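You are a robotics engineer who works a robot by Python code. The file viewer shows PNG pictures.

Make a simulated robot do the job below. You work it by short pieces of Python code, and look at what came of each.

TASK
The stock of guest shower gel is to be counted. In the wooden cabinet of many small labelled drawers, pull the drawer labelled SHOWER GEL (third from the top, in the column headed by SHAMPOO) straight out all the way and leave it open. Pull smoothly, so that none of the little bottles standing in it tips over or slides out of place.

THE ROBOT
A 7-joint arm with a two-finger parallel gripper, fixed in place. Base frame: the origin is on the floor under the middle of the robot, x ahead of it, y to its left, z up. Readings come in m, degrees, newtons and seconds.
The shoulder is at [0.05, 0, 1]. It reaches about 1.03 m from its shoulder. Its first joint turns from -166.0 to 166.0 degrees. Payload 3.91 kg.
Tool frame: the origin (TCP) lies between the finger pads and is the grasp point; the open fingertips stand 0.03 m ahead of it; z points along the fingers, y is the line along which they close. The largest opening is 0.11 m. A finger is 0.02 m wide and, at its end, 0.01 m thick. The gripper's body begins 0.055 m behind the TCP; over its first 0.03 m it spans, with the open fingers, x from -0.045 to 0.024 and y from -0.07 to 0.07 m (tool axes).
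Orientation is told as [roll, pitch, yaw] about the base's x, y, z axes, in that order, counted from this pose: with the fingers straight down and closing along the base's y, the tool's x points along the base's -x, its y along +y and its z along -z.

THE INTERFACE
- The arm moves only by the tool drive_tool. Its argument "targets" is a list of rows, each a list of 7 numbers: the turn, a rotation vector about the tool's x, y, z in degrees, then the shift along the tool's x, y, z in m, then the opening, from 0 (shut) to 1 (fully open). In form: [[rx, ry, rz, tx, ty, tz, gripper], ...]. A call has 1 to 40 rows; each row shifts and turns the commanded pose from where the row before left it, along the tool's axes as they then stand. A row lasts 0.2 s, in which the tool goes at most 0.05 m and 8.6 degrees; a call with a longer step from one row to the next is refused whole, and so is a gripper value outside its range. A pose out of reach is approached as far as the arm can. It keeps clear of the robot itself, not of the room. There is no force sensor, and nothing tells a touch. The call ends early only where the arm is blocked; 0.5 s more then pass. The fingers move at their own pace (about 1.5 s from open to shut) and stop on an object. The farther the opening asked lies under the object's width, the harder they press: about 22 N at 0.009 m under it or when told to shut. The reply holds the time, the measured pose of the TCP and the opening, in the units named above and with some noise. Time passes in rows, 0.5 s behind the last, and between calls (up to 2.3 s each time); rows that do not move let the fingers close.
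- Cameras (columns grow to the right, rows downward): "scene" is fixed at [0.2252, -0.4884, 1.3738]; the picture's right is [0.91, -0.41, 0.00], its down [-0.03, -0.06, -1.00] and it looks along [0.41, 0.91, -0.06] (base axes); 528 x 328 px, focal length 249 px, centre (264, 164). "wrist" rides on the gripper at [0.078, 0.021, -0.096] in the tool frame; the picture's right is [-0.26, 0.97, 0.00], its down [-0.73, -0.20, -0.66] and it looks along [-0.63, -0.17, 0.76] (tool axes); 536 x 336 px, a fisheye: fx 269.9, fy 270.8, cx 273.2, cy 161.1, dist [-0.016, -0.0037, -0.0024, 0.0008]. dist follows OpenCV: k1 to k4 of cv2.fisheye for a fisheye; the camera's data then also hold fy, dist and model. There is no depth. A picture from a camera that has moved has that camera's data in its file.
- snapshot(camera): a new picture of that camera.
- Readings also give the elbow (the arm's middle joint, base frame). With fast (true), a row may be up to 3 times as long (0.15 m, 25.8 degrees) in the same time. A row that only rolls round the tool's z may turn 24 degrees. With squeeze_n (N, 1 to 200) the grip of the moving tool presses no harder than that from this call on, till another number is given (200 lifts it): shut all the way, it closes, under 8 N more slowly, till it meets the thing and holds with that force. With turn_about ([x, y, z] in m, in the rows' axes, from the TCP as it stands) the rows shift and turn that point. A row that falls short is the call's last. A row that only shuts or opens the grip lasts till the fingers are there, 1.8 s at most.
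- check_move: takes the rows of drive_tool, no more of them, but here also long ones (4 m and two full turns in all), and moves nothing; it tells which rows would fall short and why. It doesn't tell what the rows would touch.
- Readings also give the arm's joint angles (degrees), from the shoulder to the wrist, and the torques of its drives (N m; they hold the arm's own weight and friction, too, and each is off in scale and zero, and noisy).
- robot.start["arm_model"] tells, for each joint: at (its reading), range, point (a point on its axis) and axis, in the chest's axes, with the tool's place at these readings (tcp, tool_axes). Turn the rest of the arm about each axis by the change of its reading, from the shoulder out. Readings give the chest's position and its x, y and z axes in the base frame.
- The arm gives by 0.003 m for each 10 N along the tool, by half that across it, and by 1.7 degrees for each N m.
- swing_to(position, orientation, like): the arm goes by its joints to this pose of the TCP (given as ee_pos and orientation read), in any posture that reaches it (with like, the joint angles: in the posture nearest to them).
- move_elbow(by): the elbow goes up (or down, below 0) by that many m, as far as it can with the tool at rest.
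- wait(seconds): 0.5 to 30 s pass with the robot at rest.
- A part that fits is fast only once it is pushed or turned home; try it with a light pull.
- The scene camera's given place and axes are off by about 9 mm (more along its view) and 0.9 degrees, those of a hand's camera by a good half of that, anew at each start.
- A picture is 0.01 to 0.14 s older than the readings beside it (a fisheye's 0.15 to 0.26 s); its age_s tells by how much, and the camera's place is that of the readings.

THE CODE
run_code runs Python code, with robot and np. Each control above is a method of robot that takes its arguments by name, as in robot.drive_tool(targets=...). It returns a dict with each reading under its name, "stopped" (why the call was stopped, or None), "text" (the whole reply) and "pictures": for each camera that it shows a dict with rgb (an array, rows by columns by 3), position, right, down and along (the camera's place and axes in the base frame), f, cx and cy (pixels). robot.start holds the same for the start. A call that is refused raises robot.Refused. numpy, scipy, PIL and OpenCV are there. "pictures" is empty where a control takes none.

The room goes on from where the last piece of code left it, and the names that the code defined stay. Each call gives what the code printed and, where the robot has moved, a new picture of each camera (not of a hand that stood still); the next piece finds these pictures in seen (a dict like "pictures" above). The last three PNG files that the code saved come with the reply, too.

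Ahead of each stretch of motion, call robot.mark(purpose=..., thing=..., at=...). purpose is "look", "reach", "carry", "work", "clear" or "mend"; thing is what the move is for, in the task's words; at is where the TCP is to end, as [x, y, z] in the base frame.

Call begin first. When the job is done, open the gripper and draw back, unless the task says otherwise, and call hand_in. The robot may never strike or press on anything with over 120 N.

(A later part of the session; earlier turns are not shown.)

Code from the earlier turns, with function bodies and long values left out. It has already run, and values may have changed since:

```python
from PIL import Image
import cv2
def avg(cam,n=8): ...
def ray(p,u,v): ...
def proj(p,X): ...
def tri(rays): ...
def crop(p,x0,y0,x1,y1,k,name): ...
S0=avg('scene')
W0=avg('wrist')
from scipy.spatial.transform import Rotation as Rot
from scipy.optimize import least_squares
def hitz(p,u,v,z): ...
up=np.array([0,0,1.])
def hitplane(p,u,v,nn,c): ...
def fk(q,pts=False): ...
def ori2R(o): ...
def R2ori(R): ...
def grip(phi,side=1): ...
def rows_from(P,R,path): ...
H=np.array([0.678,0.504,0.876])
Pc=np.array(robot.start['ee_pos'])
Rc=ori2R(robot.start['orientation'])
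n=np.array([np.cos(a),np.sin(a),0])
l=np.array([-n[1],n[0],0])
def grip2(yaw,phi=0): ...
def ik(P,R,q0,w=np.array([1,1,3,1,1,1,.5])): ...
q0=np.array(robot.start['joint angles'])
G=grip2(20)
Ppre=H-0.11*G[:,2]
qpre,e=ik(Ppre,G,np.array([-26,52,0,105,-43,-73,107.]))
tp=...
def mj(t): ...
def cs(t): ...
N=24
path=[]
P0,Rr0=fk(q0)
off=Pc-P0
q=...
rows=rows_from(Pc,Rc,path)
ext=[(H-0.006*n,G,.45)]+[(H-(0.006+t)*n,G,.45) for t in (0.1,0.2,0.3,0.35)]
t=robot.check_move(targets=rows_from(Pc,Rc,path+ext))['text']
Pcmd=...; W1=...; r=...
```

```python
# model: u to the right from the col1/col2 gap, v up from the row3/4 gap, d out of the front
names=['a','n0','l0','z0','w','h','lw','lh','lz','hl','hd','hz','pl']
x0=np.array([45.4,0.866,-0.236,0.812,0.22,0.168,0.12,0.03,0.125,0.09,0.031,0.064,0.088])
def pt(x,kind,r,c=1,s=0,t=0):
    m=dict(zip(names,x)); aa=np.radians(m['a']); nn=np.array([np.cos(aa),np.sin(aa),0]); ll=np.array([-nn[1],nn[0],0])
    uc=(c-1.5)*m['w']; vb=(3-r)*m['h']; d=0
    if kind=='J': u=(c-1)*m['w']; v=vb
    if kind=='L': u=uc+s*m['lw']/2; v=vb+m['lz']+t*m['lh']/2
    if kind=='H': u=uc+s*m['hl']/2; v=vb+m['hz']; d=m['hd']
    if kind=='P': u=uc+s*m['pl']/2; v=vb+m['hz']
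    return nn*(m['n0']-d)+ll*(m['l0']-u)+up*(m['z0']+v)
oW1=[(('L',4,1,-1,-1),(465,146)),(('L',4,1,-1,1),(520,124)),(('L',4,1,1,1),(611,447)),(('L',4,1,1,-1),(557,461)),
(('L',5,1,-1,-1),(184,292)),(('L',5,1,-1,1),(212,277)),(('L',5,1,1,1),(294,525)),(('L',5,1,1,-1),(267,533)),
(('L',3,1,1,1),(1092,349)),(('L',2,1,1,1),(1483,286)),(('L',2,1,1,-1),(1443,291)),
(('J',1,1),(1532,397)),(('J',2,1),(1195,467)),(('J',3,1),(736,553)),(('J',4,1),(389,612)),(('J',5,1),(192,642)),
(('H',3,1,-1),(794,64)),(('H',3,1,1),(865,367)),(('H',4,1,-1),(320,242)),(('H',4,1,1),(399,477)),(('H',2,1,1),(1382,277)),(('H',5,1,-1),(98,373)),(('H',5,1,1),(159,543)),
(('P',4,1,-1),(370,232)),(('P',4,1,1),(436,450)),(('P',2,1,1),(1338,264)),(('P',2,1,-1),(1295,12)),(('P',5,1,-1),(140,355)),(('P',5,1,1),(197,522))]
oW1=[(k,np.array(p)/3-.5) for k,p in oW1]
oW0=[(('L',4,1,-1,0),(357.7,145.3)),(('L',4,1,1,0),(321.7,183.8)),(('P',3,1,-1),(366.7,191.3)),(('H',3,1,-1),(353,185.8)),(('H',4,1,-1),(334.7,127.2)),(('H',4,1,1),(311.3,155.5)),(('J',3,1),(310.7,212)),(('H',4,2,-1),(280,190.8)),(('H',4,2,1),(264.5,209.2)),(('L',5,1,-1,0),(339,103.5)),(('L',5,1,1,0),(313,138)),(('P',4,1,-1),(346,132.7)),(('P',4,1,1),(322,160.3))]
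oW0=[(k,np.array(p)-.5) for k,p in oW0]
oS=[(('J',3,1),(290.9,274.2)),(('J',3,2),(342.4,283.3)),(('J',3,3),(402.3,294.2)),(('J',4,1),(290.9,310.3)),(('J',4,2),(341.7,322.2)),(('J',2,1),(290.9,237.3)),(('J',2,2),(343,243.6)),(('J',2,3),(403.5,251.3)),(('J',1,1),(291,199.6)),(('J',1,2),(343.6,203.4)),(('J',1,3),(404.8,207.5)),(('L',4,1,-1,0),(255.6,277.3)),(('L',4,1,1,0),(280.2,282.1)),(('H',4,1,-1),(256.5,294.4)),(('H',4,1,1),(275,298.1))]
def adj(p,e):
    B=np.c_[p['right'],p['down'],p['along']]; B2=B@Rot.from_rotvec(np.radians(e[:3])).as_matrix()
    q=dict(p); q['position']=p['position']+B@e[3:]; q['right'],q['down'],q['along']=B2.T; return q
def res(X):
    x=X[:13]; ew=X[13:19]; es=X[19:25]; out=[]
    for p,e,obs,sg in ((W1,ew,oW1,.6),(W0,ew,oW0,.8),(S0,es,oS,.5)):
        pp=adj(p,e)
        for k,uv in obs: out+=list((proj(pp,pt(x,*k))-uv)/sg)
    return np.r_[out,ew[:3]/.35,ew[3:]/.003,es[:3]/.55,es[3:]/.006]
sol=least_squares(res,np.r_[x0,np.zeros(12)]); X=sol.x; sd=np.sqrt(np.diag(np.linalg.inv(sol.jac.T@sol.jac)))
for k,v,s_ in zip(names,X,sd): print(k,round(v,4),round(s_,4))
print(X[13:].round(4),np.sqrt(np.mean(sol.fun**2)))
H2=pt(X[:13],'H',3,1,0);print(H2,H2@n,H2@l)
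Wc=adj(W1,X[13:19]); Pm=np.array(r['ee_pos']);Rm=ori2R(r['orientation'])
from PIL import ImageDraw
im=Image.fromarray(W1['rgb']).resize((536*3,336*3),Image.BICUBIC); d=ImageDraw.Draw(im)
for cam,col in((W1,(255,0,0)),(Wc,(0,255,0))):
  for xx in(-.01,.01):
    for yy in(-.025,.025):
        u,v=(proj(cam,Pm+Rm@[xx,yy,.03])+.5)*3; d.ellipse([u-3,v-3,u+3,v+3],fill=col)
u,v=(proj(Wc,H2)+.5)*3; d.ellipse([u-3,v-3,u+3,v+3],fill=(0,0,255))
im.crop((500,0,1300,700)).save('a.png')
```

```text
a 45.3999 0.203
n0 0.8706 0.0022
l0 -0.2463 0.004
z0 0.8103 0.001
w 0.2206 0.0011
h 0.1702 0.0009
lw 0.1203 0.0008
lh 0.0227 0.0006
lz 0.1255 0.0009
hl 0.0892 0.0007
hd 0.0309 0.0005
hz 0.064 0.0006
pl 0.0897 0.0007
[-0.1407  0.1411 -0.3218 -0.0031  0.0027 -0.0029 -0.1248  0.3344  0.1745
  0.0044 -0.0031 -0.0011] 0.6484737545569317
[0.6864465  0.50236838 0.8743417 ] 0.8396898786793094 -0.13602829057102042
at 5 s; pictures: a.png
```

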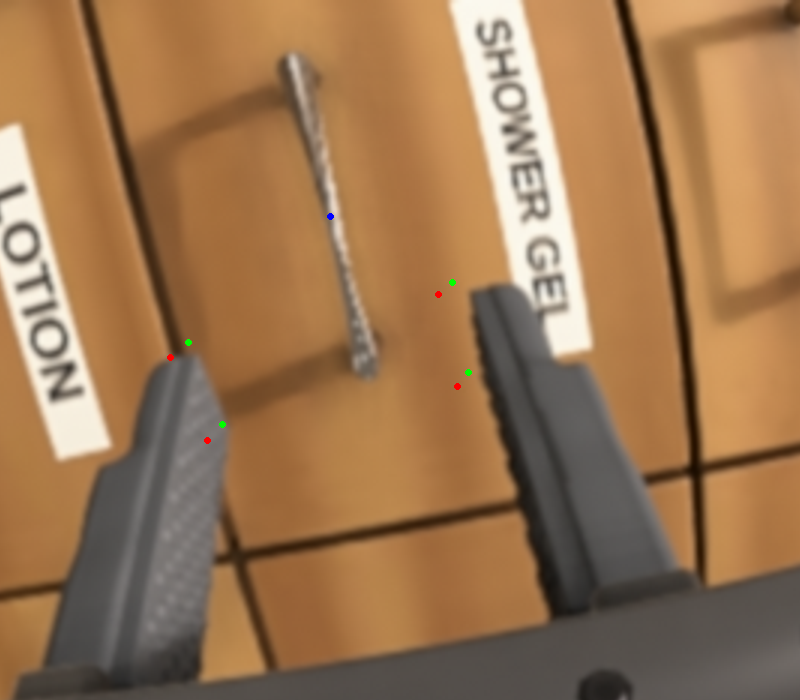

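```python
def res2(X):
    pp=adj(W1,X[13:19])
    ex=[(proj(pp,Pm+Rm@[.01,yy,.03])-(np.array(uv)/3-.5))/1.5 for yy,uv in((-.025,(697,356)),(.025,(972,292)))]
    return np.r_[res(X),np.ravel(ex)]
sol=least_squares(res2,X); X2=sol.x; print(dict(zip(names,X2.round(4))),X2[13:].round(4))
H2=pt(X2[:13],'H',3,1,0);print(H2,H2@n,H2@l)
Pg=H2-n*(0.0316+0.008-X2[10]); print(Pg,Pg@n)
# measured minus commanded so far
print(Pm-Pcmd)
Ps,Rs=Pm.copy(),Rm.copy()
N=9; path=[(Ps+(Pg-Ps)*cs(i/N),Rs,0.4) for i in range(1,N+1)]
rows=rows_from(Ps,Rs,path)
robot.mark(purpose='reach',thing='handle of the SHOWER GEL drawer',at=[float(x) for x in Pg])
r=robot.drive_tool(targets=rows); print(r['text'])
W2=avg('wrist'); Image.fromarray(W2['rgb']).resize((536*3,336*3),Image.BICUBIC).save('a.png')
```

```text
{'a': np.float64(45.4388), 'n0': np.float64(0.868), 'l0': np.float64(-0.2439), 'z0': np.float64(0.8102), 'w': np.float64(0.2194), 'h': np.float64(0.169), 'lw': np.float64(0.1194), 'lh': np.float64(0.0225), 'lz': np.float64(0.1246), 'hl': np.float64(0.0885), 'hd': np.float64(0.0308), 'hz': np.float64(0.0634), 'pl': np.float64(0.0891)} [-0.0615  0.2155 -0.3278 -0.0049  0.0014 -0.0042 -0.115   0.216   0.1968
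  0.0038  0.      0.0035]
[0.6830509  0.50234412 0.87367841] 0.8372883714434908 -0.13362757952271243
[0.67684217 0.49604808 0.87367841] 0.8284459471740074
[ 0.00169089 -0.00248403 -0.0005    ]
time: 7.2
ee_pos: [0.6751, 0.4973, 0.8753]
orientation: [89.8, -0.1, -24.7]
width: 0.0436
joint angles: [-6.9, 63.5, 33.6, 90.4, -50.8, -48.5, 91.6]
joint torques: [1.08, -29.56, 7.11, -5.96, 0.09, -1.35, -0.13]
elbow: [0.4361, 0.071, 1.1596]
joints allow a turn about the tool's z of: [240.0, -360.0]
chest position: [0.0006, -0.0004, 0.9997]
chest axes: [[1.0, 0.0004, -0.0001], [-0.0004, 1.0, -0.0001], [0.0001, 0.0001, 1.0]]
at 7 s; pictures: scene, wrist, a.png
```

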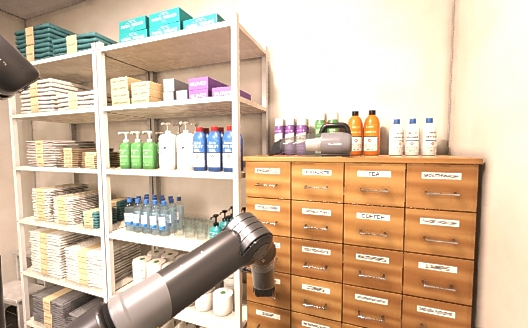

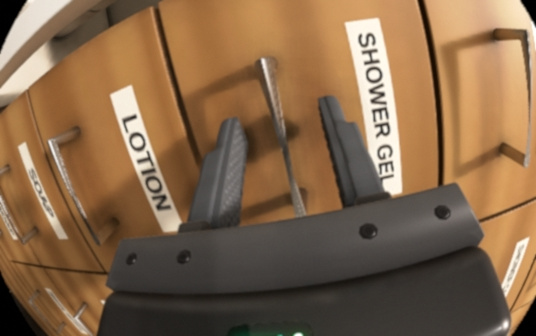

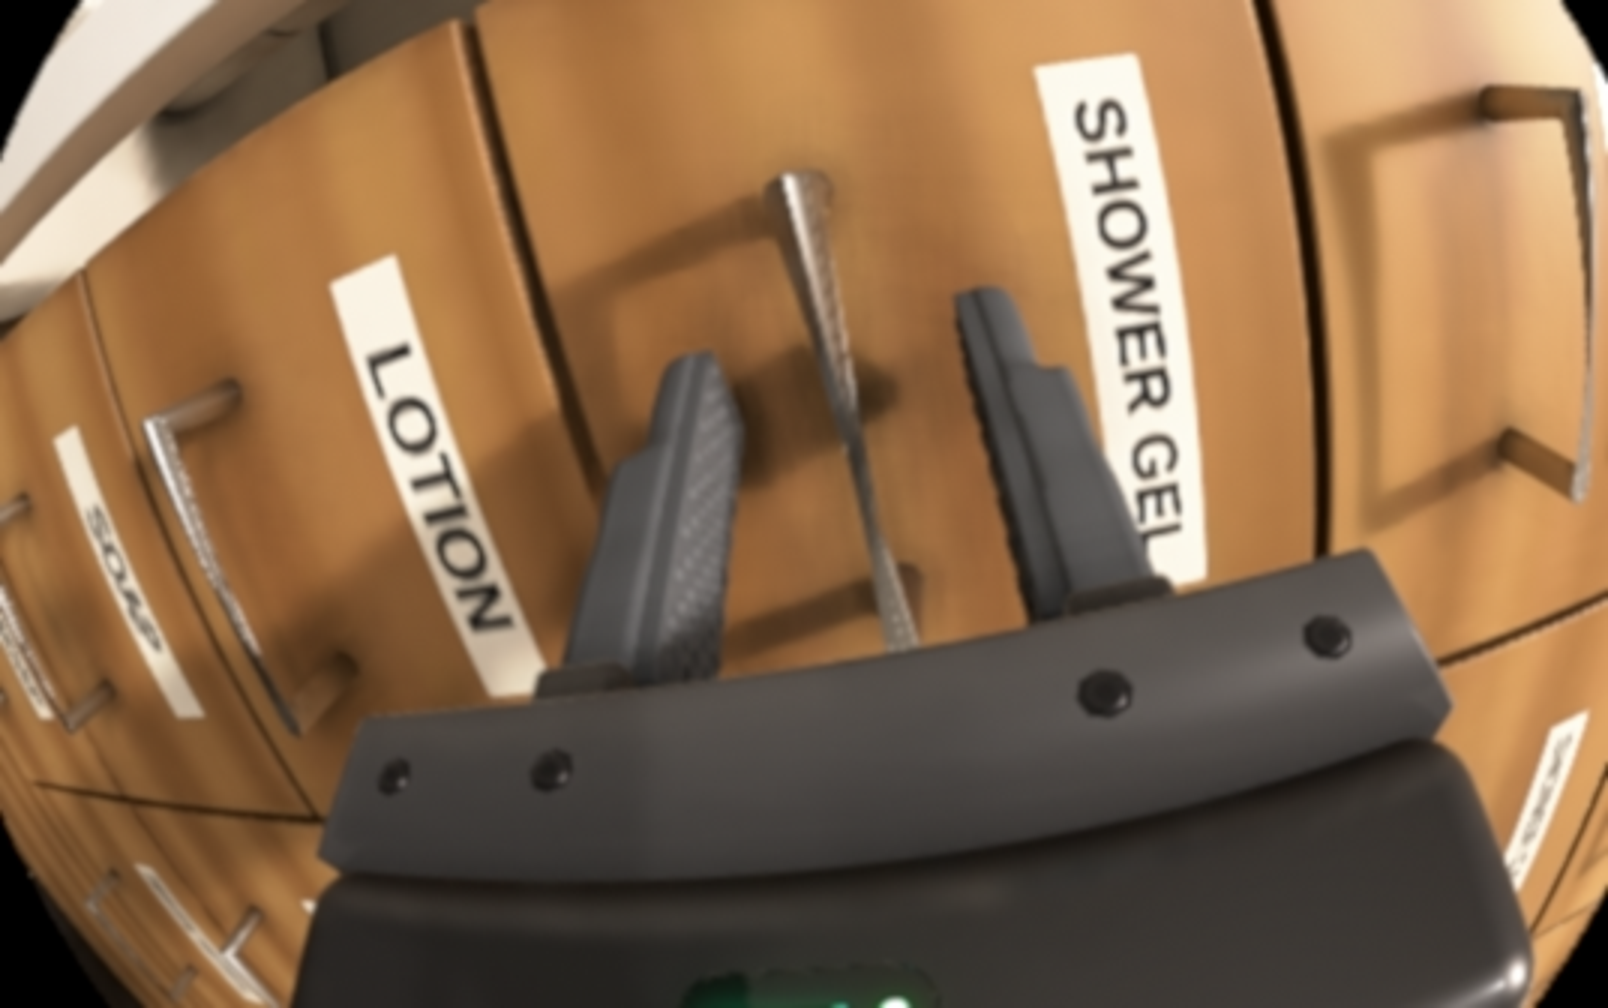

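```python
oW2=[(('L',4,1,-1,-1),(330,284)),(('L',4,1,-1,1),(396,254)),(('L',4,1,1,-1),(493,696)),(('L',3,1,-1,-1),(1033,68)),(('L',3,1,-1,1),(1137,53)),(('L',3,1,1,1),(1207,577)),
(('L',5,1,-1,-1),(53,440)),(('L',5,1,-1,1),(77,426)),(('L',5,1,1,1),(204,716)),(('L',5,1,1,-1),(177,718)),(('J',4,1),(318,820)),
(('H',3,1,-1),(794,190)),(('H',4,1,-1),(155,428)),(('H',4,1,1),(296,726)),(('H',2,1,1),(1578,490)),(('H',2,1,-1),(1580,102)),(('P',4,1,-1),(232,393)),(('P',4,1,1),(345,668)),(('P',2,1,1),(1507,443)),(('P',2,1,-1),(1490,102))]
oW2=[(k,np.array(p)/3-.5) for k,p in oW2]
Pm2=np.array(r['ee_pos']);Rm2=ori2R(r['orientation'])
def res3(X):
    pp=adj(W2,X[13:19]); pp['position']=pp['position']+X[25:28]
    return np.r_[res2(X[:25]),np.ravel([(proj(pp,pt(X[:13],*k))-uv)/.7 for k,uv in oW2]),X[25:28]/.001]
sol=least_squares(res3,np.r_[X2,0,0,0]); X3=sol.x; print({k:float(v) for k,v in zip(names,X3.round(4))},X3[13:].round(4),np.sqrt(np.mean(sol.fun**2)))
H3=pt(X3[:13],'H',3,1,0); print(H3,'in tool',Rm2.T@(H3-Pm2-X3[25:28]),'tip gap',X3[1]-(Pm2+X3[25:28])@n-0.0316)
for i in range(4):
    s_=robot.snapshot(camera='wrist'); print({k:v for k,v in s_.items() if k not in('pictures','text')})
```

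```text
{'a': 45.3026, 'n0': 0.8686, 'l0': -0.2417, 'z0': 0.8102, 'w': 0.2198, 'h': 0.1692, 'lw': 0.1198, 'lh': 0.0225, 'lz': 0.1248, 'hl': 0.0893, 'hd': 0.0313, 'hz': 0.064, 'pl': 0.0891} [ 1.960e-02  2.584e-01 -1.442e-01 -5.200e-03  1.700e-03 -4.700e-03
 -9.890e-02  2.651e-01  2.370e-01  2.900e-03 -6.000e-04  1.700e-03
  1.000e-04 -1.400e-03 -8.000e-04] 0.9042290157617735
[0.68261476 0.50246105 0.87418841] in tool [-0.00402948 -0.00024928  0.00903976] tip gap 0.00976204119121711
{'stopped': None, 'taken': ''}
{'stopped': None, 'taken': ''}
{'stopped': None, 'taken': ''}
{'stopped': None, 'taken': ''}
at 7 s; pictures: none, as the robot has not moved
```

```python
robot.mark(purpose='reach',thing='handle of the SHOWER GEL drawer',at=[float(x) for x in Pg])
r=robot.drive_tool(targets=[[0,0,0,0,0,0,0]]); print(r['text']); rg=r
W3=avg('wrist'); Image.fromarray(W3['rgb']).resize((536*3,336*3),Image.BICUBIC).save('a.png')
Pm3=np.array(r['ee_pos']);Rm3=ori2R(r['orientation'])
print(robot.check_move(targets=[[0,0,0,*map(float,Rm3.T@(-n*0.05)),0]]*8)['text'])
```

```text
time: 8.4
ee_pos: [0.6746, 0.4975, 0.8748]
orientation: [89.8, 0.0, -24.8]
width: 0.0096
joint angles: [-6.9, 63.5, 33.6, 90.5, -50.7, -48.4, 91.5]
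joint torques: [0.44, -29.07, 7.48, -7.63, 0.07, -1.65, -0.17]
elbow: [0.4361, 0.071, 1.1596]
joints allow a turn about the tool's z of: [240.0, -360.0]
chest position: [0.0006, -0.0004, 0.9997]
chest axes: [[1.0, 0.0004, -0.0001], [-0.0004, 1.0, -0.0001], [0.0001, 0.0001, 1.0]]
would fall short: row 8 (row 8: joint 4 at its end (1 is at the shoulder); short by 0.03 m and 0.0 degrees; no clear posture reaches the last pose from here; it does with the tool turned by [-10.0, 4.0, 11.0] degrees about the base axes)
at 8 s; pictures: scene, wrist, a.png
```

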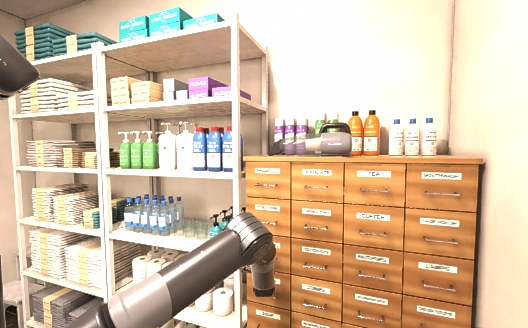

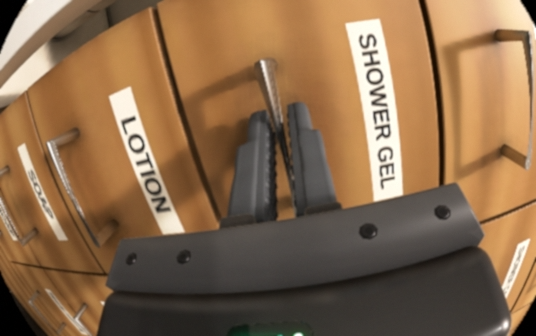

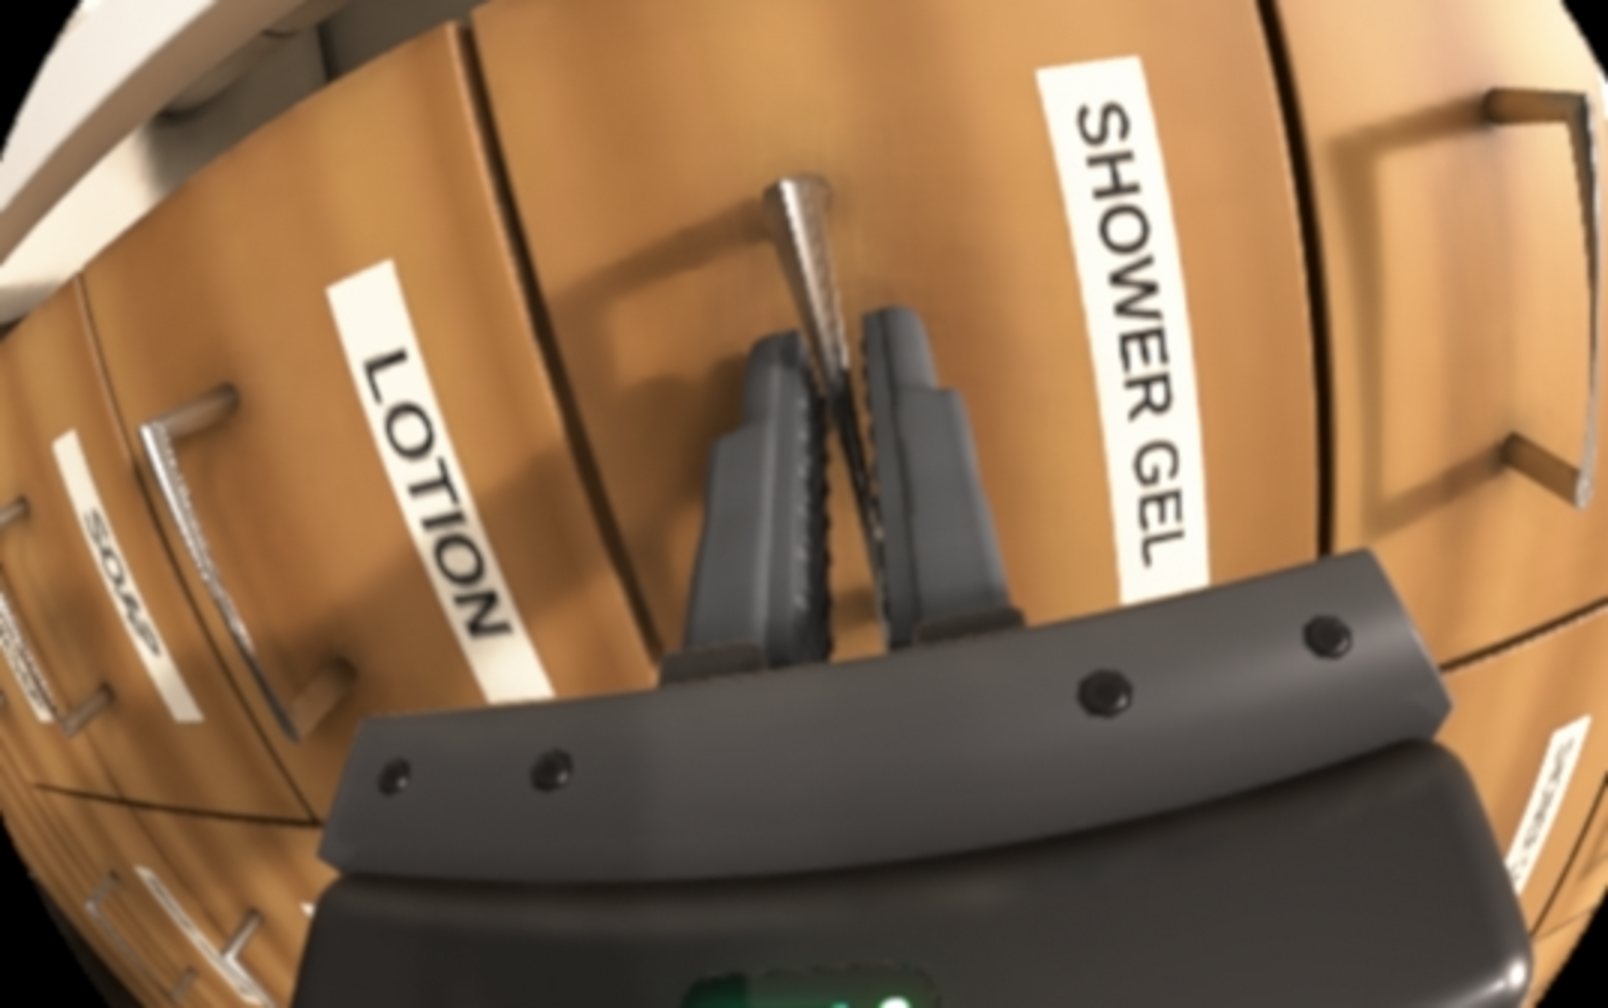

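```python
a=np.radians(45.35); n=np.array([np.cos(a),np.sin(a),0]); l=np.array([-n[1],n[0],0])
dtool=Rm3.T@(-n); pulled=0.0
def pull(dist,N,prof=mj):
    global pulled
    s=np.diff([dist*prof(i/N) for i in range(N+1)])
    robot.mark(purpose='work',thing='SHOWER GEL drawer',at=[float(x) for x in Pm3-n*(pulled+dist)])
    r=robot.drive_tool(targets=[[0,0,0,*map(float,dtool*d),0] for d in s]); pulled+=dist
    P=np.array(r['ee_pos']); print(r['text']); print('stopped',r['stopped'],'cmd',round(pulled,4),'meas',round((Pm3-P)@n,4),'side',round((P-Pm3)@l,4),'dz',round(P[2]-Pm3[2],4))
    return r
r=pull(0.18,28)
W4=avg('wrist'); S4=avg('scene')
Image.fromarray(W4['rgb']).resize((536*3,336*3),Image.BICUBIC).save('a.png'); crop(S4,170,190,330,328,7,'b.png')
```

```text
time: 14.1
ee_pos: [0.5468, 0.3705, 0.8751]
orientation: [89.8, 0.0, -24.5]
width: 0.0096
joint angles: [4.6, 53.2, 32.7, 121.9, -49.1, -64.2, 80.4]
joint torques: [4.36, -25.07, 3.72, -5.3, 0.55, -2.27, -0.21]
elbow: [0.4061, -0.009, 1.2218]
joints allow a turn about the tool's z of: [210.0, -360.0]
chest position: [0.0006, -0.0003, 0.9997]
chest axes: [[1.0, 0.0004, -0.0001], [-0.0004, 1.0, -0.0002], [0.0001, 0.0002, 1.0]]
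stopped None cmd 0.18 meas 0.1802 side 0.0017 dz 0.0003
at 14 s; pictures: scene, wrist, a.png, b.png
```

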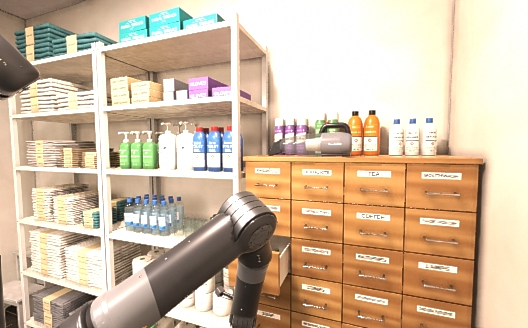

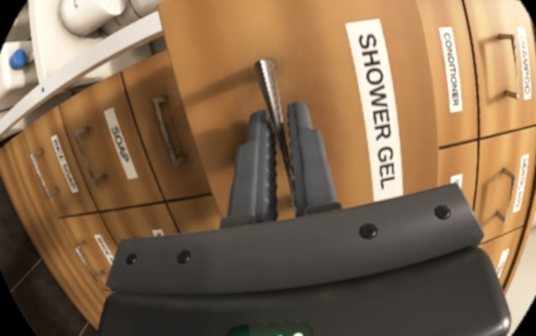

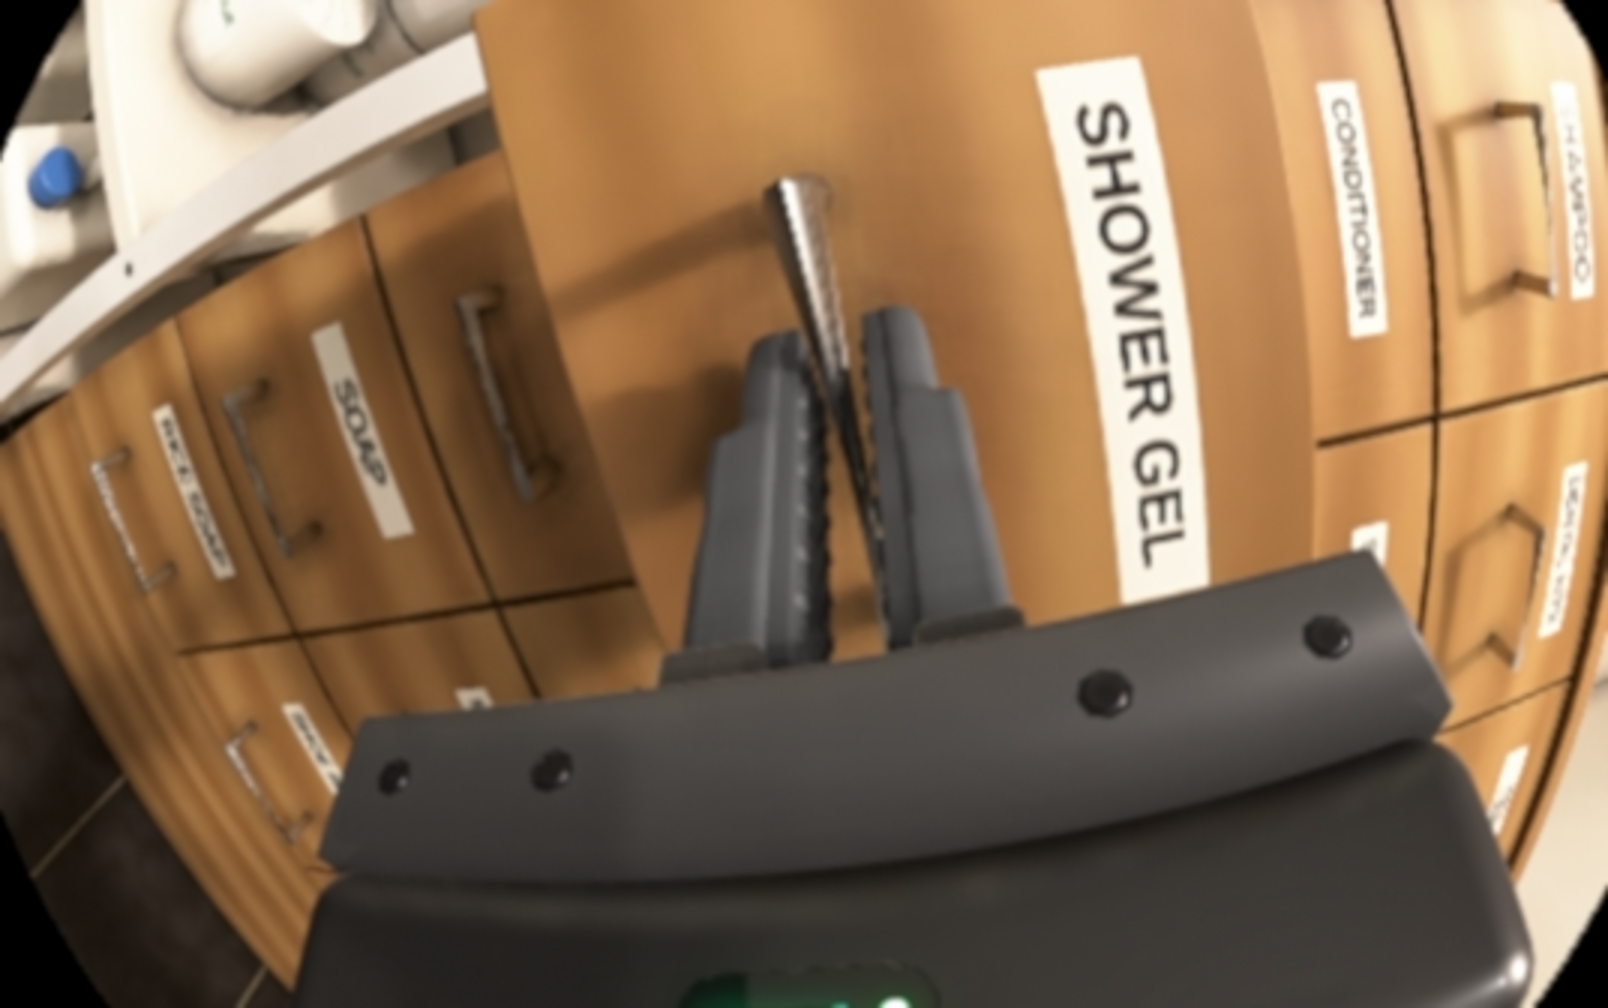

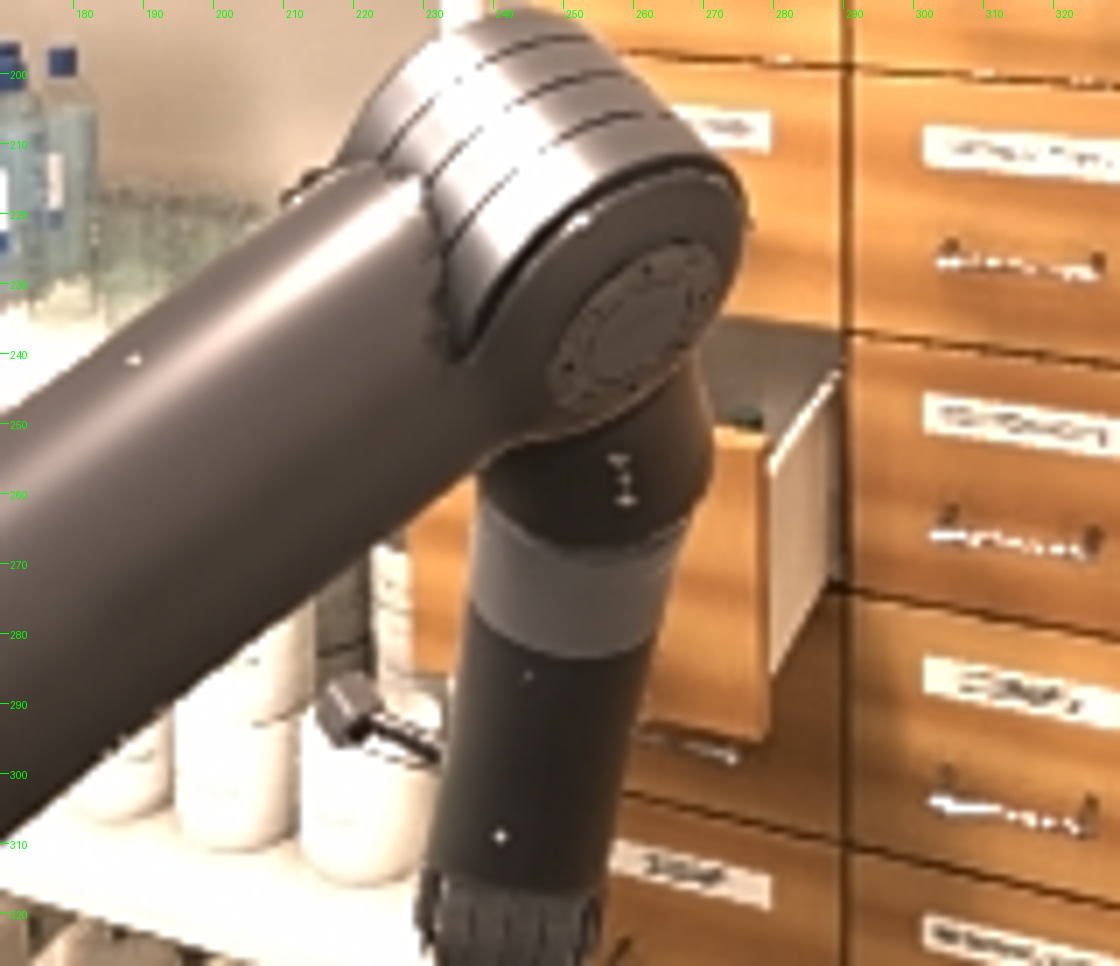

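```python
def gray(p): return cv2.cvtColor(p['rgb'],cv2.COLOR_RGB2GRAY).astype(np.float32)
T=gray(W3)[22:110,345:392]
def shift(p):
    m=cv2.matchTemplate(gray(p)[2:150,315:415],T,cv2.TM_CCOEFF_NORMED); _,v,_,loc=cv2.minMaxLoc(m); return loc[0]-30,loc[1]-20,round(v,2)
print(shift(W4))
log=[]
for dist,N in [(0.04,7)]+[(0.022,4)]*5:
    r=pull(dist,N,cs); lag=pulled-(Pm3-np.array(r['ee_pos']))@n
    p=r['pictures'].get('wrist') or robot.snapshot(camera='wrist')['pictures']['wrist']
    sh=shift(p); print('lag',round(lag,4),'shift',sh); log.append((pulled,r))
    if r['stopped'] or lag>0.0025 or abs(sh[0])+abs(sh[1])>=3 or sh[2]<0.8 or r['width']<0.007: break
W5=avg('wrist'); S5=avg('scene'); print(shift(W5))
Image.fromarray(W5['rgb']).resize((536*3,336*3),Image.BICUBIC).save('a.png'); crop(S5,170,190,330,328,7,'b.png')
```

```text
(0, 0, 1.0)
time: 15.8
ee_pos: [0.5195, 0.3419, 0.8742]
orientation: [89.8, 0.0, -24.5]
width: 0.0096
joint angles: [7.2, 51.8, 32.2, 127.6, -50.2, -67.4, 78.2]
joint torques: [4.68, -22.74, 3.66, -3.29, 0.39, -1.76, -0.17]
elbow: [0.3982, -0.0238, 1.2338]
joints allow a turn about the tool's z of: [210.0, -360.0]
chest position: [0.0006, -0.0003, 0.9997]
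chest axes: [[1.0, 0.0004, -0.0001], [-0.0004, 1.0, -0.0002], [0.0001, 0.0002, 1.0]]
stopped None cmd 0.22 meas 0.2197 side 0.001 dz -0.0006
lag 0.0003 shift (0, 0, 0.99)
time: 16.9
ee_pos: [0.503, 0.3268, 0.8743]
orientation: [89.8, 0.0, -24.5]
width: 0.0096
joint angles: [8.7, 51.0, 31.8, 130.8, -51.1, -69.1, 77.1]
joint torques: [3.62, -22.58, 3.12, -3.2, 0.51, -1.84, -0.35]
elbow: [0.3988, -0.0328, 1.2359]
joints allow a turn about the tool's z of: [210.0, -360.0]
chest position: [0.0005, -0.0004, 0.9997]
chest axes: [[1.0, 0.0004, -0.0001], [-0.0004, 1.0, -0.0002], [0.0001, 0.0002, 1.0]]
stopped None cmd 0.242 meas 0.242 side 0.0021 dz -0.0005
lag -0.0 shift (0, 0, 0.99)
time: 18.1
ee_pos: [0.4875, 0.3108, 0.8745]
orientation: [89.9, 0.1, -24.4]
width: 0.0096
joint angles: [9.7, 50.1, 30.7, 133.9, -52.1, -71.2, 76.3]
joint torques: [4.47, -21.91, 1.71, -2.99, 0.84, -1.9, -0.17]
elbow: [0.3936, -0.039, 1.2432]
joints allow a turn about the tool's z of: [210.0, -300.0]
chest position: [0.0005, -0.0003, 0.9997]
chest axes: [[1.0, 0.0004, 0.0], [-0.0004, 1.0, -0.0002], [0.0, 0.0002, 1.0]]
stopped None cmd 0.264 meas 0.2643 side 0.0019 dz -0.0003
lag -0.0003 shift (0, 0, 0.99)
time: 19.2
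ee_pos: [0.4771, 0.2971, 0.8743]
orientation: [89.8, 0.0, -24.9]
width: 0.0096
joint angles: [11.0, 49.6, 30.2, 136.2, -52.9, -72.5, 75.3]
joint torques: [2.54, -21.67, 2.93, 2.14, -1.09, -2.47, -0.23]
elbow: [0.387, -0.0447, 1.2464]
joints allow a turn about the tool's z of: [210.0, -290.0]
chest position: [0.0008, -0.0003, 0.9997]
chest axes: [[1.0, 0.0004, -0.0004], [-0.0004, 1.0, -0.0003], [0.0004, 0.0003, 1.0]]
stopped None cmd 0.286 meas 0.2814 side -0.0003 dz -0.0005
lag 0.0046 shift (-6, -5, 0.73)
(-6, -5, 0.73)
at 19 s; pictures: scene, wrist, a.png, b.png
```

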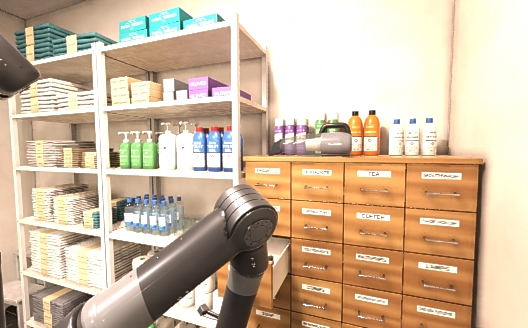

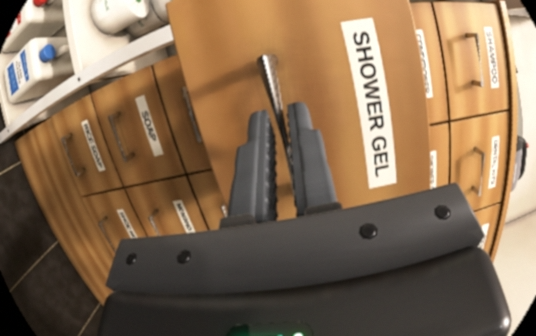

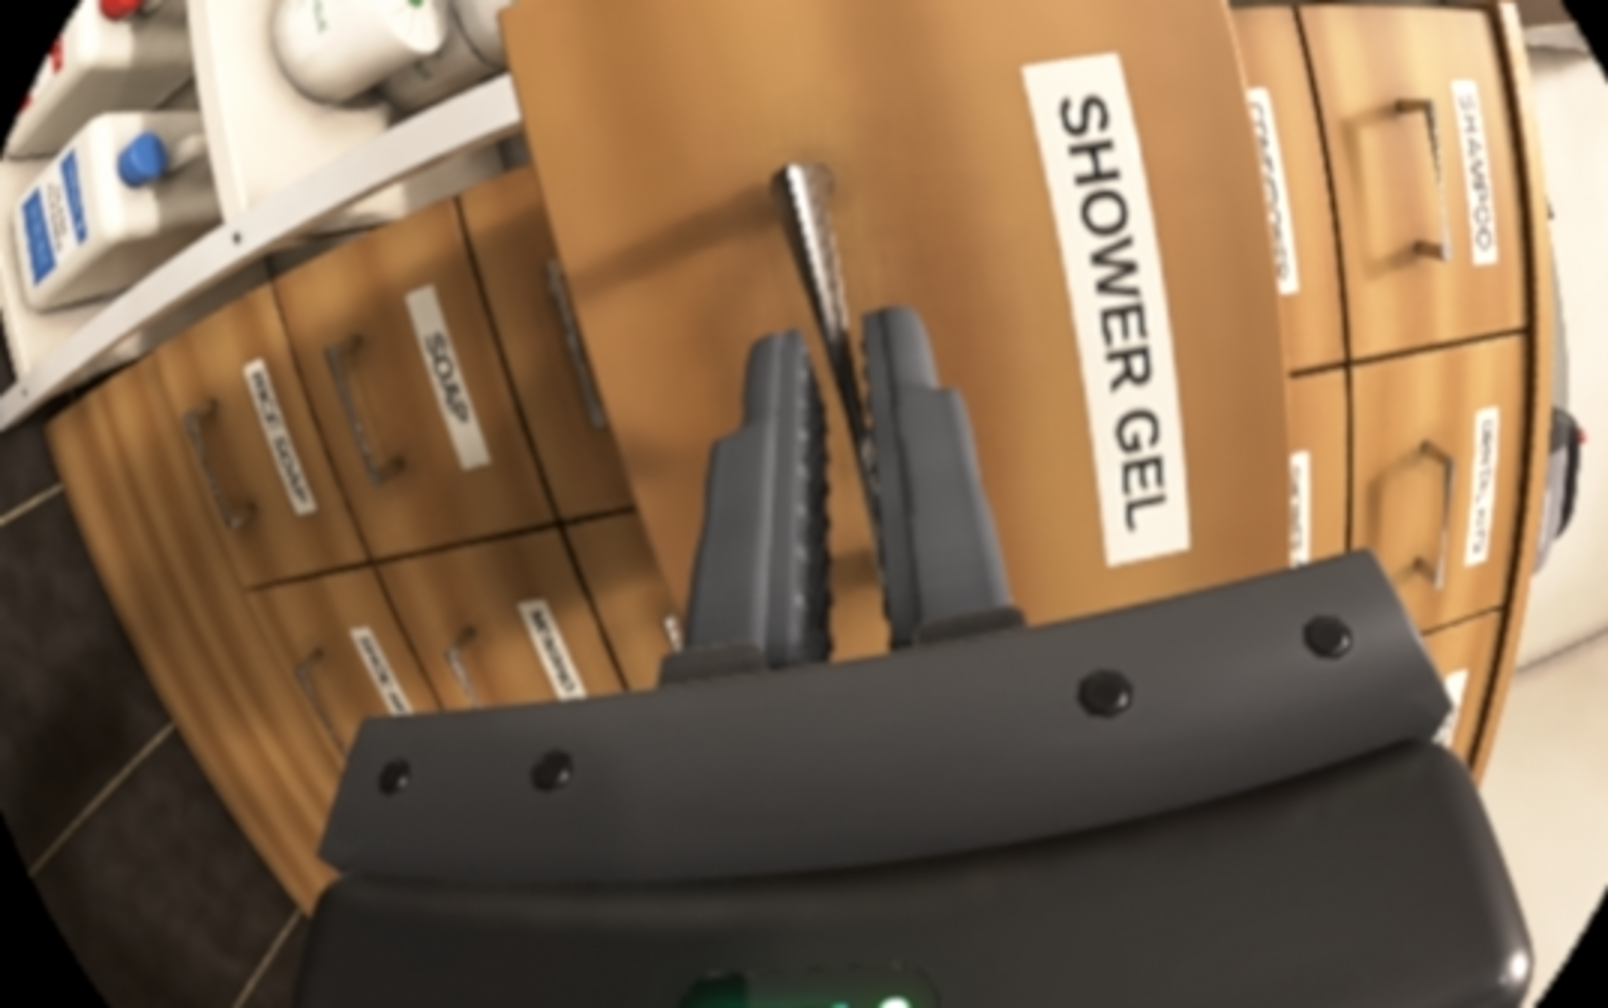

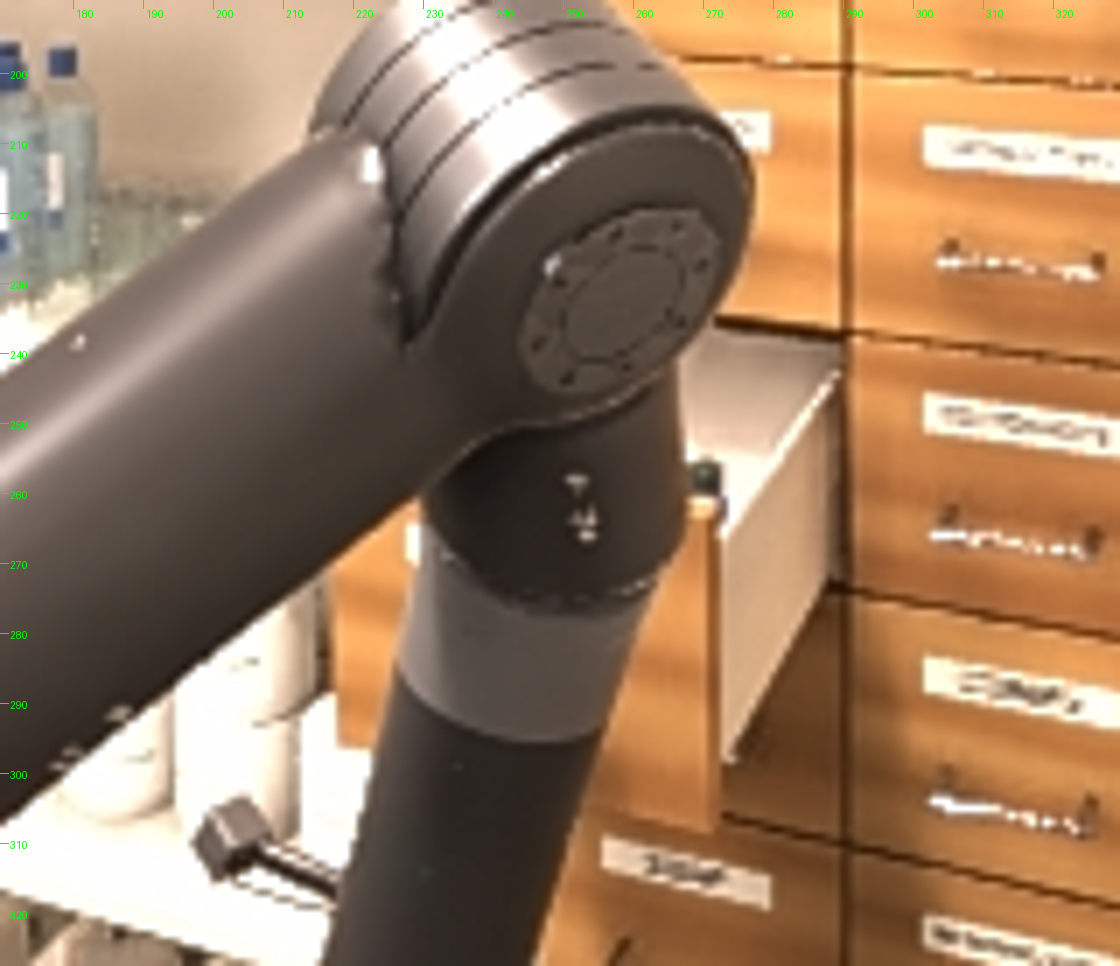

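```python
Xm=X3[:13]; Sa=adj(S5,X3[19:25])
Wa=adj(W5,X3[13:19])
obs=[(('L',3,1,-1,-1),(1020,68)),(('L',3,1,-1,1),(1117,52)),(('L',3,1,1,1),(1190,547)),(('L',3,1,1,-1),(1108,567))]
fix=[(('J',1,1),(1349,361)),(('J',4,1),(563,523)),(('J',5,1),(374,563)),(('L',5,1,-1,-1),(404,298)),(('L',5,1,1,1),(491,463))]
def f(x):
    pp=dict(Wa); pp['position']=Wa['position']+x[1:]
    return np.r_[np.ravel([proj(pp,pt(Xm,*k)-n*x[0])-(np.array(uv)/3-.5) for k,uv in obs]),np.ravel([proj(pp,pt(Xm,*k))-(np.array(uv)/3-.5) for k,uv in fix]),x[1:]/.001]
s_=least_squares(f,[0.27,0,0,0]); print('travel',s_.x.round(4),s_.fun.round(1)); trav=s_.x[0]
A=hitplane(Sa,289.2,242.8,n,Xm[1]); print('side top at mouth',A[2].round(3),(A@l).round(3))
B=hitz(Sa,280,238.0,A[2]); print('back wall n',(B@n).round(3),'front',Xm[1].round(3))
Pm5=np.array(r['ee_pos']); Rm5=ori2R(r['orientation']); Pc5=Pm3-n*pulled
def pose(nn,ll,z,yaw,phi): return n*nn+l*ll+up*z, grip(phi,1)@Rot.from_euler('y',yaw,degrees=True).as_matrix()
def camat(P,R):
    q=dict(W5); D=R@Rm5.T; q['position']=P+D@(W5['position']-Pm5)
    for k in('right','down','along'): q[k]=D@W5[k]
    return q
print(Pc5@n,Pc5@l, np.degrees(Rot.from_matrix(pose(0,0,0,20,0)[1].T@Rm5).magnitude()))
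for cand in [(0.52,-0.14,1.12,25,30),(0.53,-0.14,1.14,28,35),(0.54,-0.14,1.15,28,40)]:
    P,R=pose(*cand); c=camat(P,R); cp=c['position']
    print(cand,'cam',(cp@n).round(3),(cp@l).round(3),cp[2].round(3),[proj(c,n*a_+l*b_+up*.88).round(0).tolist() for a_ in(.66,.87) for b_ in(-.04,-.22)],'sees z=.9 from n',round(.598+(0.978-.9)*(.598-cp@n)/(cp[2]-.978),3))
```

```text
travel [ 0.2652  0.0025 -0.0004  0.    ] [ 0.5  0.6  0.7  1.4 -0.6  0.8 -0.9  0.1 -1.   0.8 -0.5 -1.2 -0.2 -1.4
  1.4 -1.9  0.8 -1.5  2.5 -0.4  0. ]
side top at mouth 0.954 -0.234
back wall n 0.912 front 0.869
0.542019421385823 -0.13028909320387005 0.32015611276064
(0.52, -0.14, 1.12, 25, 30) cam 0.426 -0.11 1.198 [[182.0, 65.0], [215.0, 182.0], [269.0, 55.0], [289.0, 141.0]] sees z=.9 from n 0.659
(0.53, -0.14, 1.14, 28, 35) cam 0.442 -0.117 1.227 [[189.0, 74.0], [219.0, 188.0], [279.0, 65.0], [298.0, 150.0]] sees z=.9 from n 0.647
(0.54, -0.14, 1.15, 28, 40) cam 0.46 -0.117 1.244 [[197.0, 72.0], [226.0, 185.0], [290.0, 62.0], [309.0, 148.0]] sees z=.9 from n 0.638
at 19 s; pictures: none, as the robot has not moved
```

```python
from scipy.spatial.transform import Slerp
Pe,Re=pose(0.52,-0.145,1.13,28,33)
cp_=[Pc5,n*0.455+l*-0.165+up*0.875,n*0.465+l*-0.175+up*0.91,Pe]
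sl=Slerp([0,1],Rot.from_matrix([Rm3,Re]))
N=18; path=[]
for i in range(1,N+1):
    t=cs(i/N)*0.6+0.4*mj(i/N); P=(1-t)**3*cp_[0]+3*(1-t)**2*t*cp_[1]+3*(1-t)*t*t*cp_[2]+t**3*cp_[3]
    u=np.clip((t-.2)/.8,0,1); R=sl(u*u*(3-2*u)*.5+.5*u).as_matrix(); g=0.4+0.6*np.clip((t-.3)/.6,0,1)
    path.append((P,R,g))
    tips=P+np.array([[x,y,.03] for x in(-.01,.01) for y in(-g*.055-.01,g*.055+.01)])@R.T
    print(i,(P@n).round(3),(P@l).round(3),P[2].round(3),'tip n',(tips@n).max().round(3),'g',round(g,2))
rows=rows_from(Pc5,Rm3,path)
print(np.round([np.linalg.norm(x[:3]) for x in rows],1),np.round([np.linalg.norm(x[3:6]) for x in rows],3))
print(robot.check_move(targets=rows)['text'])
```

```text
1 0.541 -0.131 0.875 tip n 0.572 g 0.4
2 0.536 -0.133 0.875 tip n 0.568 g 0.4
3 0.529 -0.136 0.875 tip n 0.56 g 0.4
4 0.519 -0.14 0.876 tip n 0.55 g 0.4
5 0.507 -0.145 0.878 tip n 0.539 g 0.4
6 0.496 -0.15 0.883 tip n 0.528 g 0.4
7 0.487 -0.155 0.89 tip n 0.52 g 0.42
8 0.48 -0.159 0.902 tip n 0.517 g 0.51
9 0.478 -0.162 0.92 tip n 0.517 g 0.6
10 0.479 -0.163 0.943 tip n 0.522 g 0.69
11 0.483 -0.162 0.972 tip n 0.531 g 0.78
12 0.489 -0.16 1.004 tip n 0.542 g 0.87
13 0.497 -0.156 1.037 tip n 0.554 g 0.94
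14 0.505 -0.153 1.069 tip n 0.565 g 1.0
15 0.511 -0.15 1.096 tip n 0.572 g 1.0
16 0.516 -0.147 1.115 tip n 0.578 g 1.0
17 0.519 -0.145 1.127 tip n 0.581 g 1.0
18 0.52 -0.145 1.13 tip n 0.582 g 1.0
[0.  0.  0.  0.  0.  0.8 2.6 3.7 4.5 4.9 4.7 4.1 3.2 2.3 1.5 0.9 0.4 0.1] [0.001 0.005 0.008 0.011 0.013 0.013 0.013 0.014 0.018 0.023 0.029 0.033
 0.034 0.033 0.028 0.02  0.012 0.004]
every row is in reach
at 19 s; pictures: scene, wrist
```

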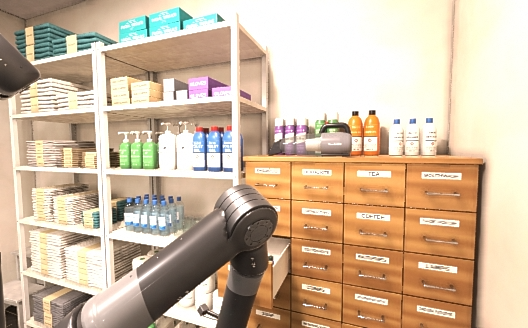

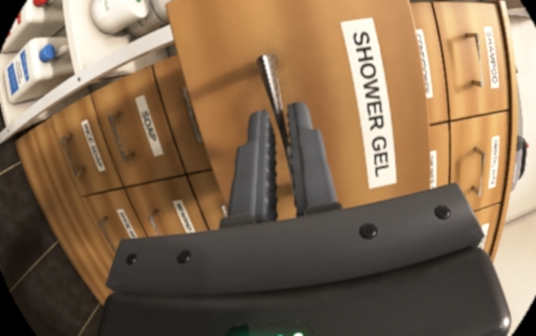

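```python
robot.mark(purpose='clear',thing='SHOWER GEL drawer',at=[float(x) for x in Pe])
r=robot.drive_tool(targets=[[0,0,0,0,0,0,0.4]]+rows); print(r['text'],r['stopped'])
W6=avg('wrist'); S6=avg('scene')
Image.fromarray(W6['rgb']).resize((536*3,336*3),Image.BICUBIC).save('a.png'); crop(S6,170,190,330,328,7,'b.png'); crop(W6,130,10,370,230,5,'c.png')
```

```text
time: 24.2
ee_pos: [0.4691, 0.2655, 1.128]
orientation: [60.8, 14.6, -20.3]
width: 0.1099
joint angles: [20.0, -0.1, 33.0, 124.7, -102.2, -54.6, 172.3]
joint torques: [0.45, -8.42, -0.31, -9.5, 0.81, -0.59, -0.17]
elbow: [0.0907, 0.0098, 1.4214]
joints allow a turn about the tool's z of: [0.0, -340.0]
chest position: [0.0005, -0.0005, 0.9997]
chest axes: [[1.0, 0.0004, 0.0], [-0.0004, 1.0, 0.0], [0.0, 0.0, 1.0]] None
at 24 s; pictures: scene, wrist, a.png, b.png, c.png
```

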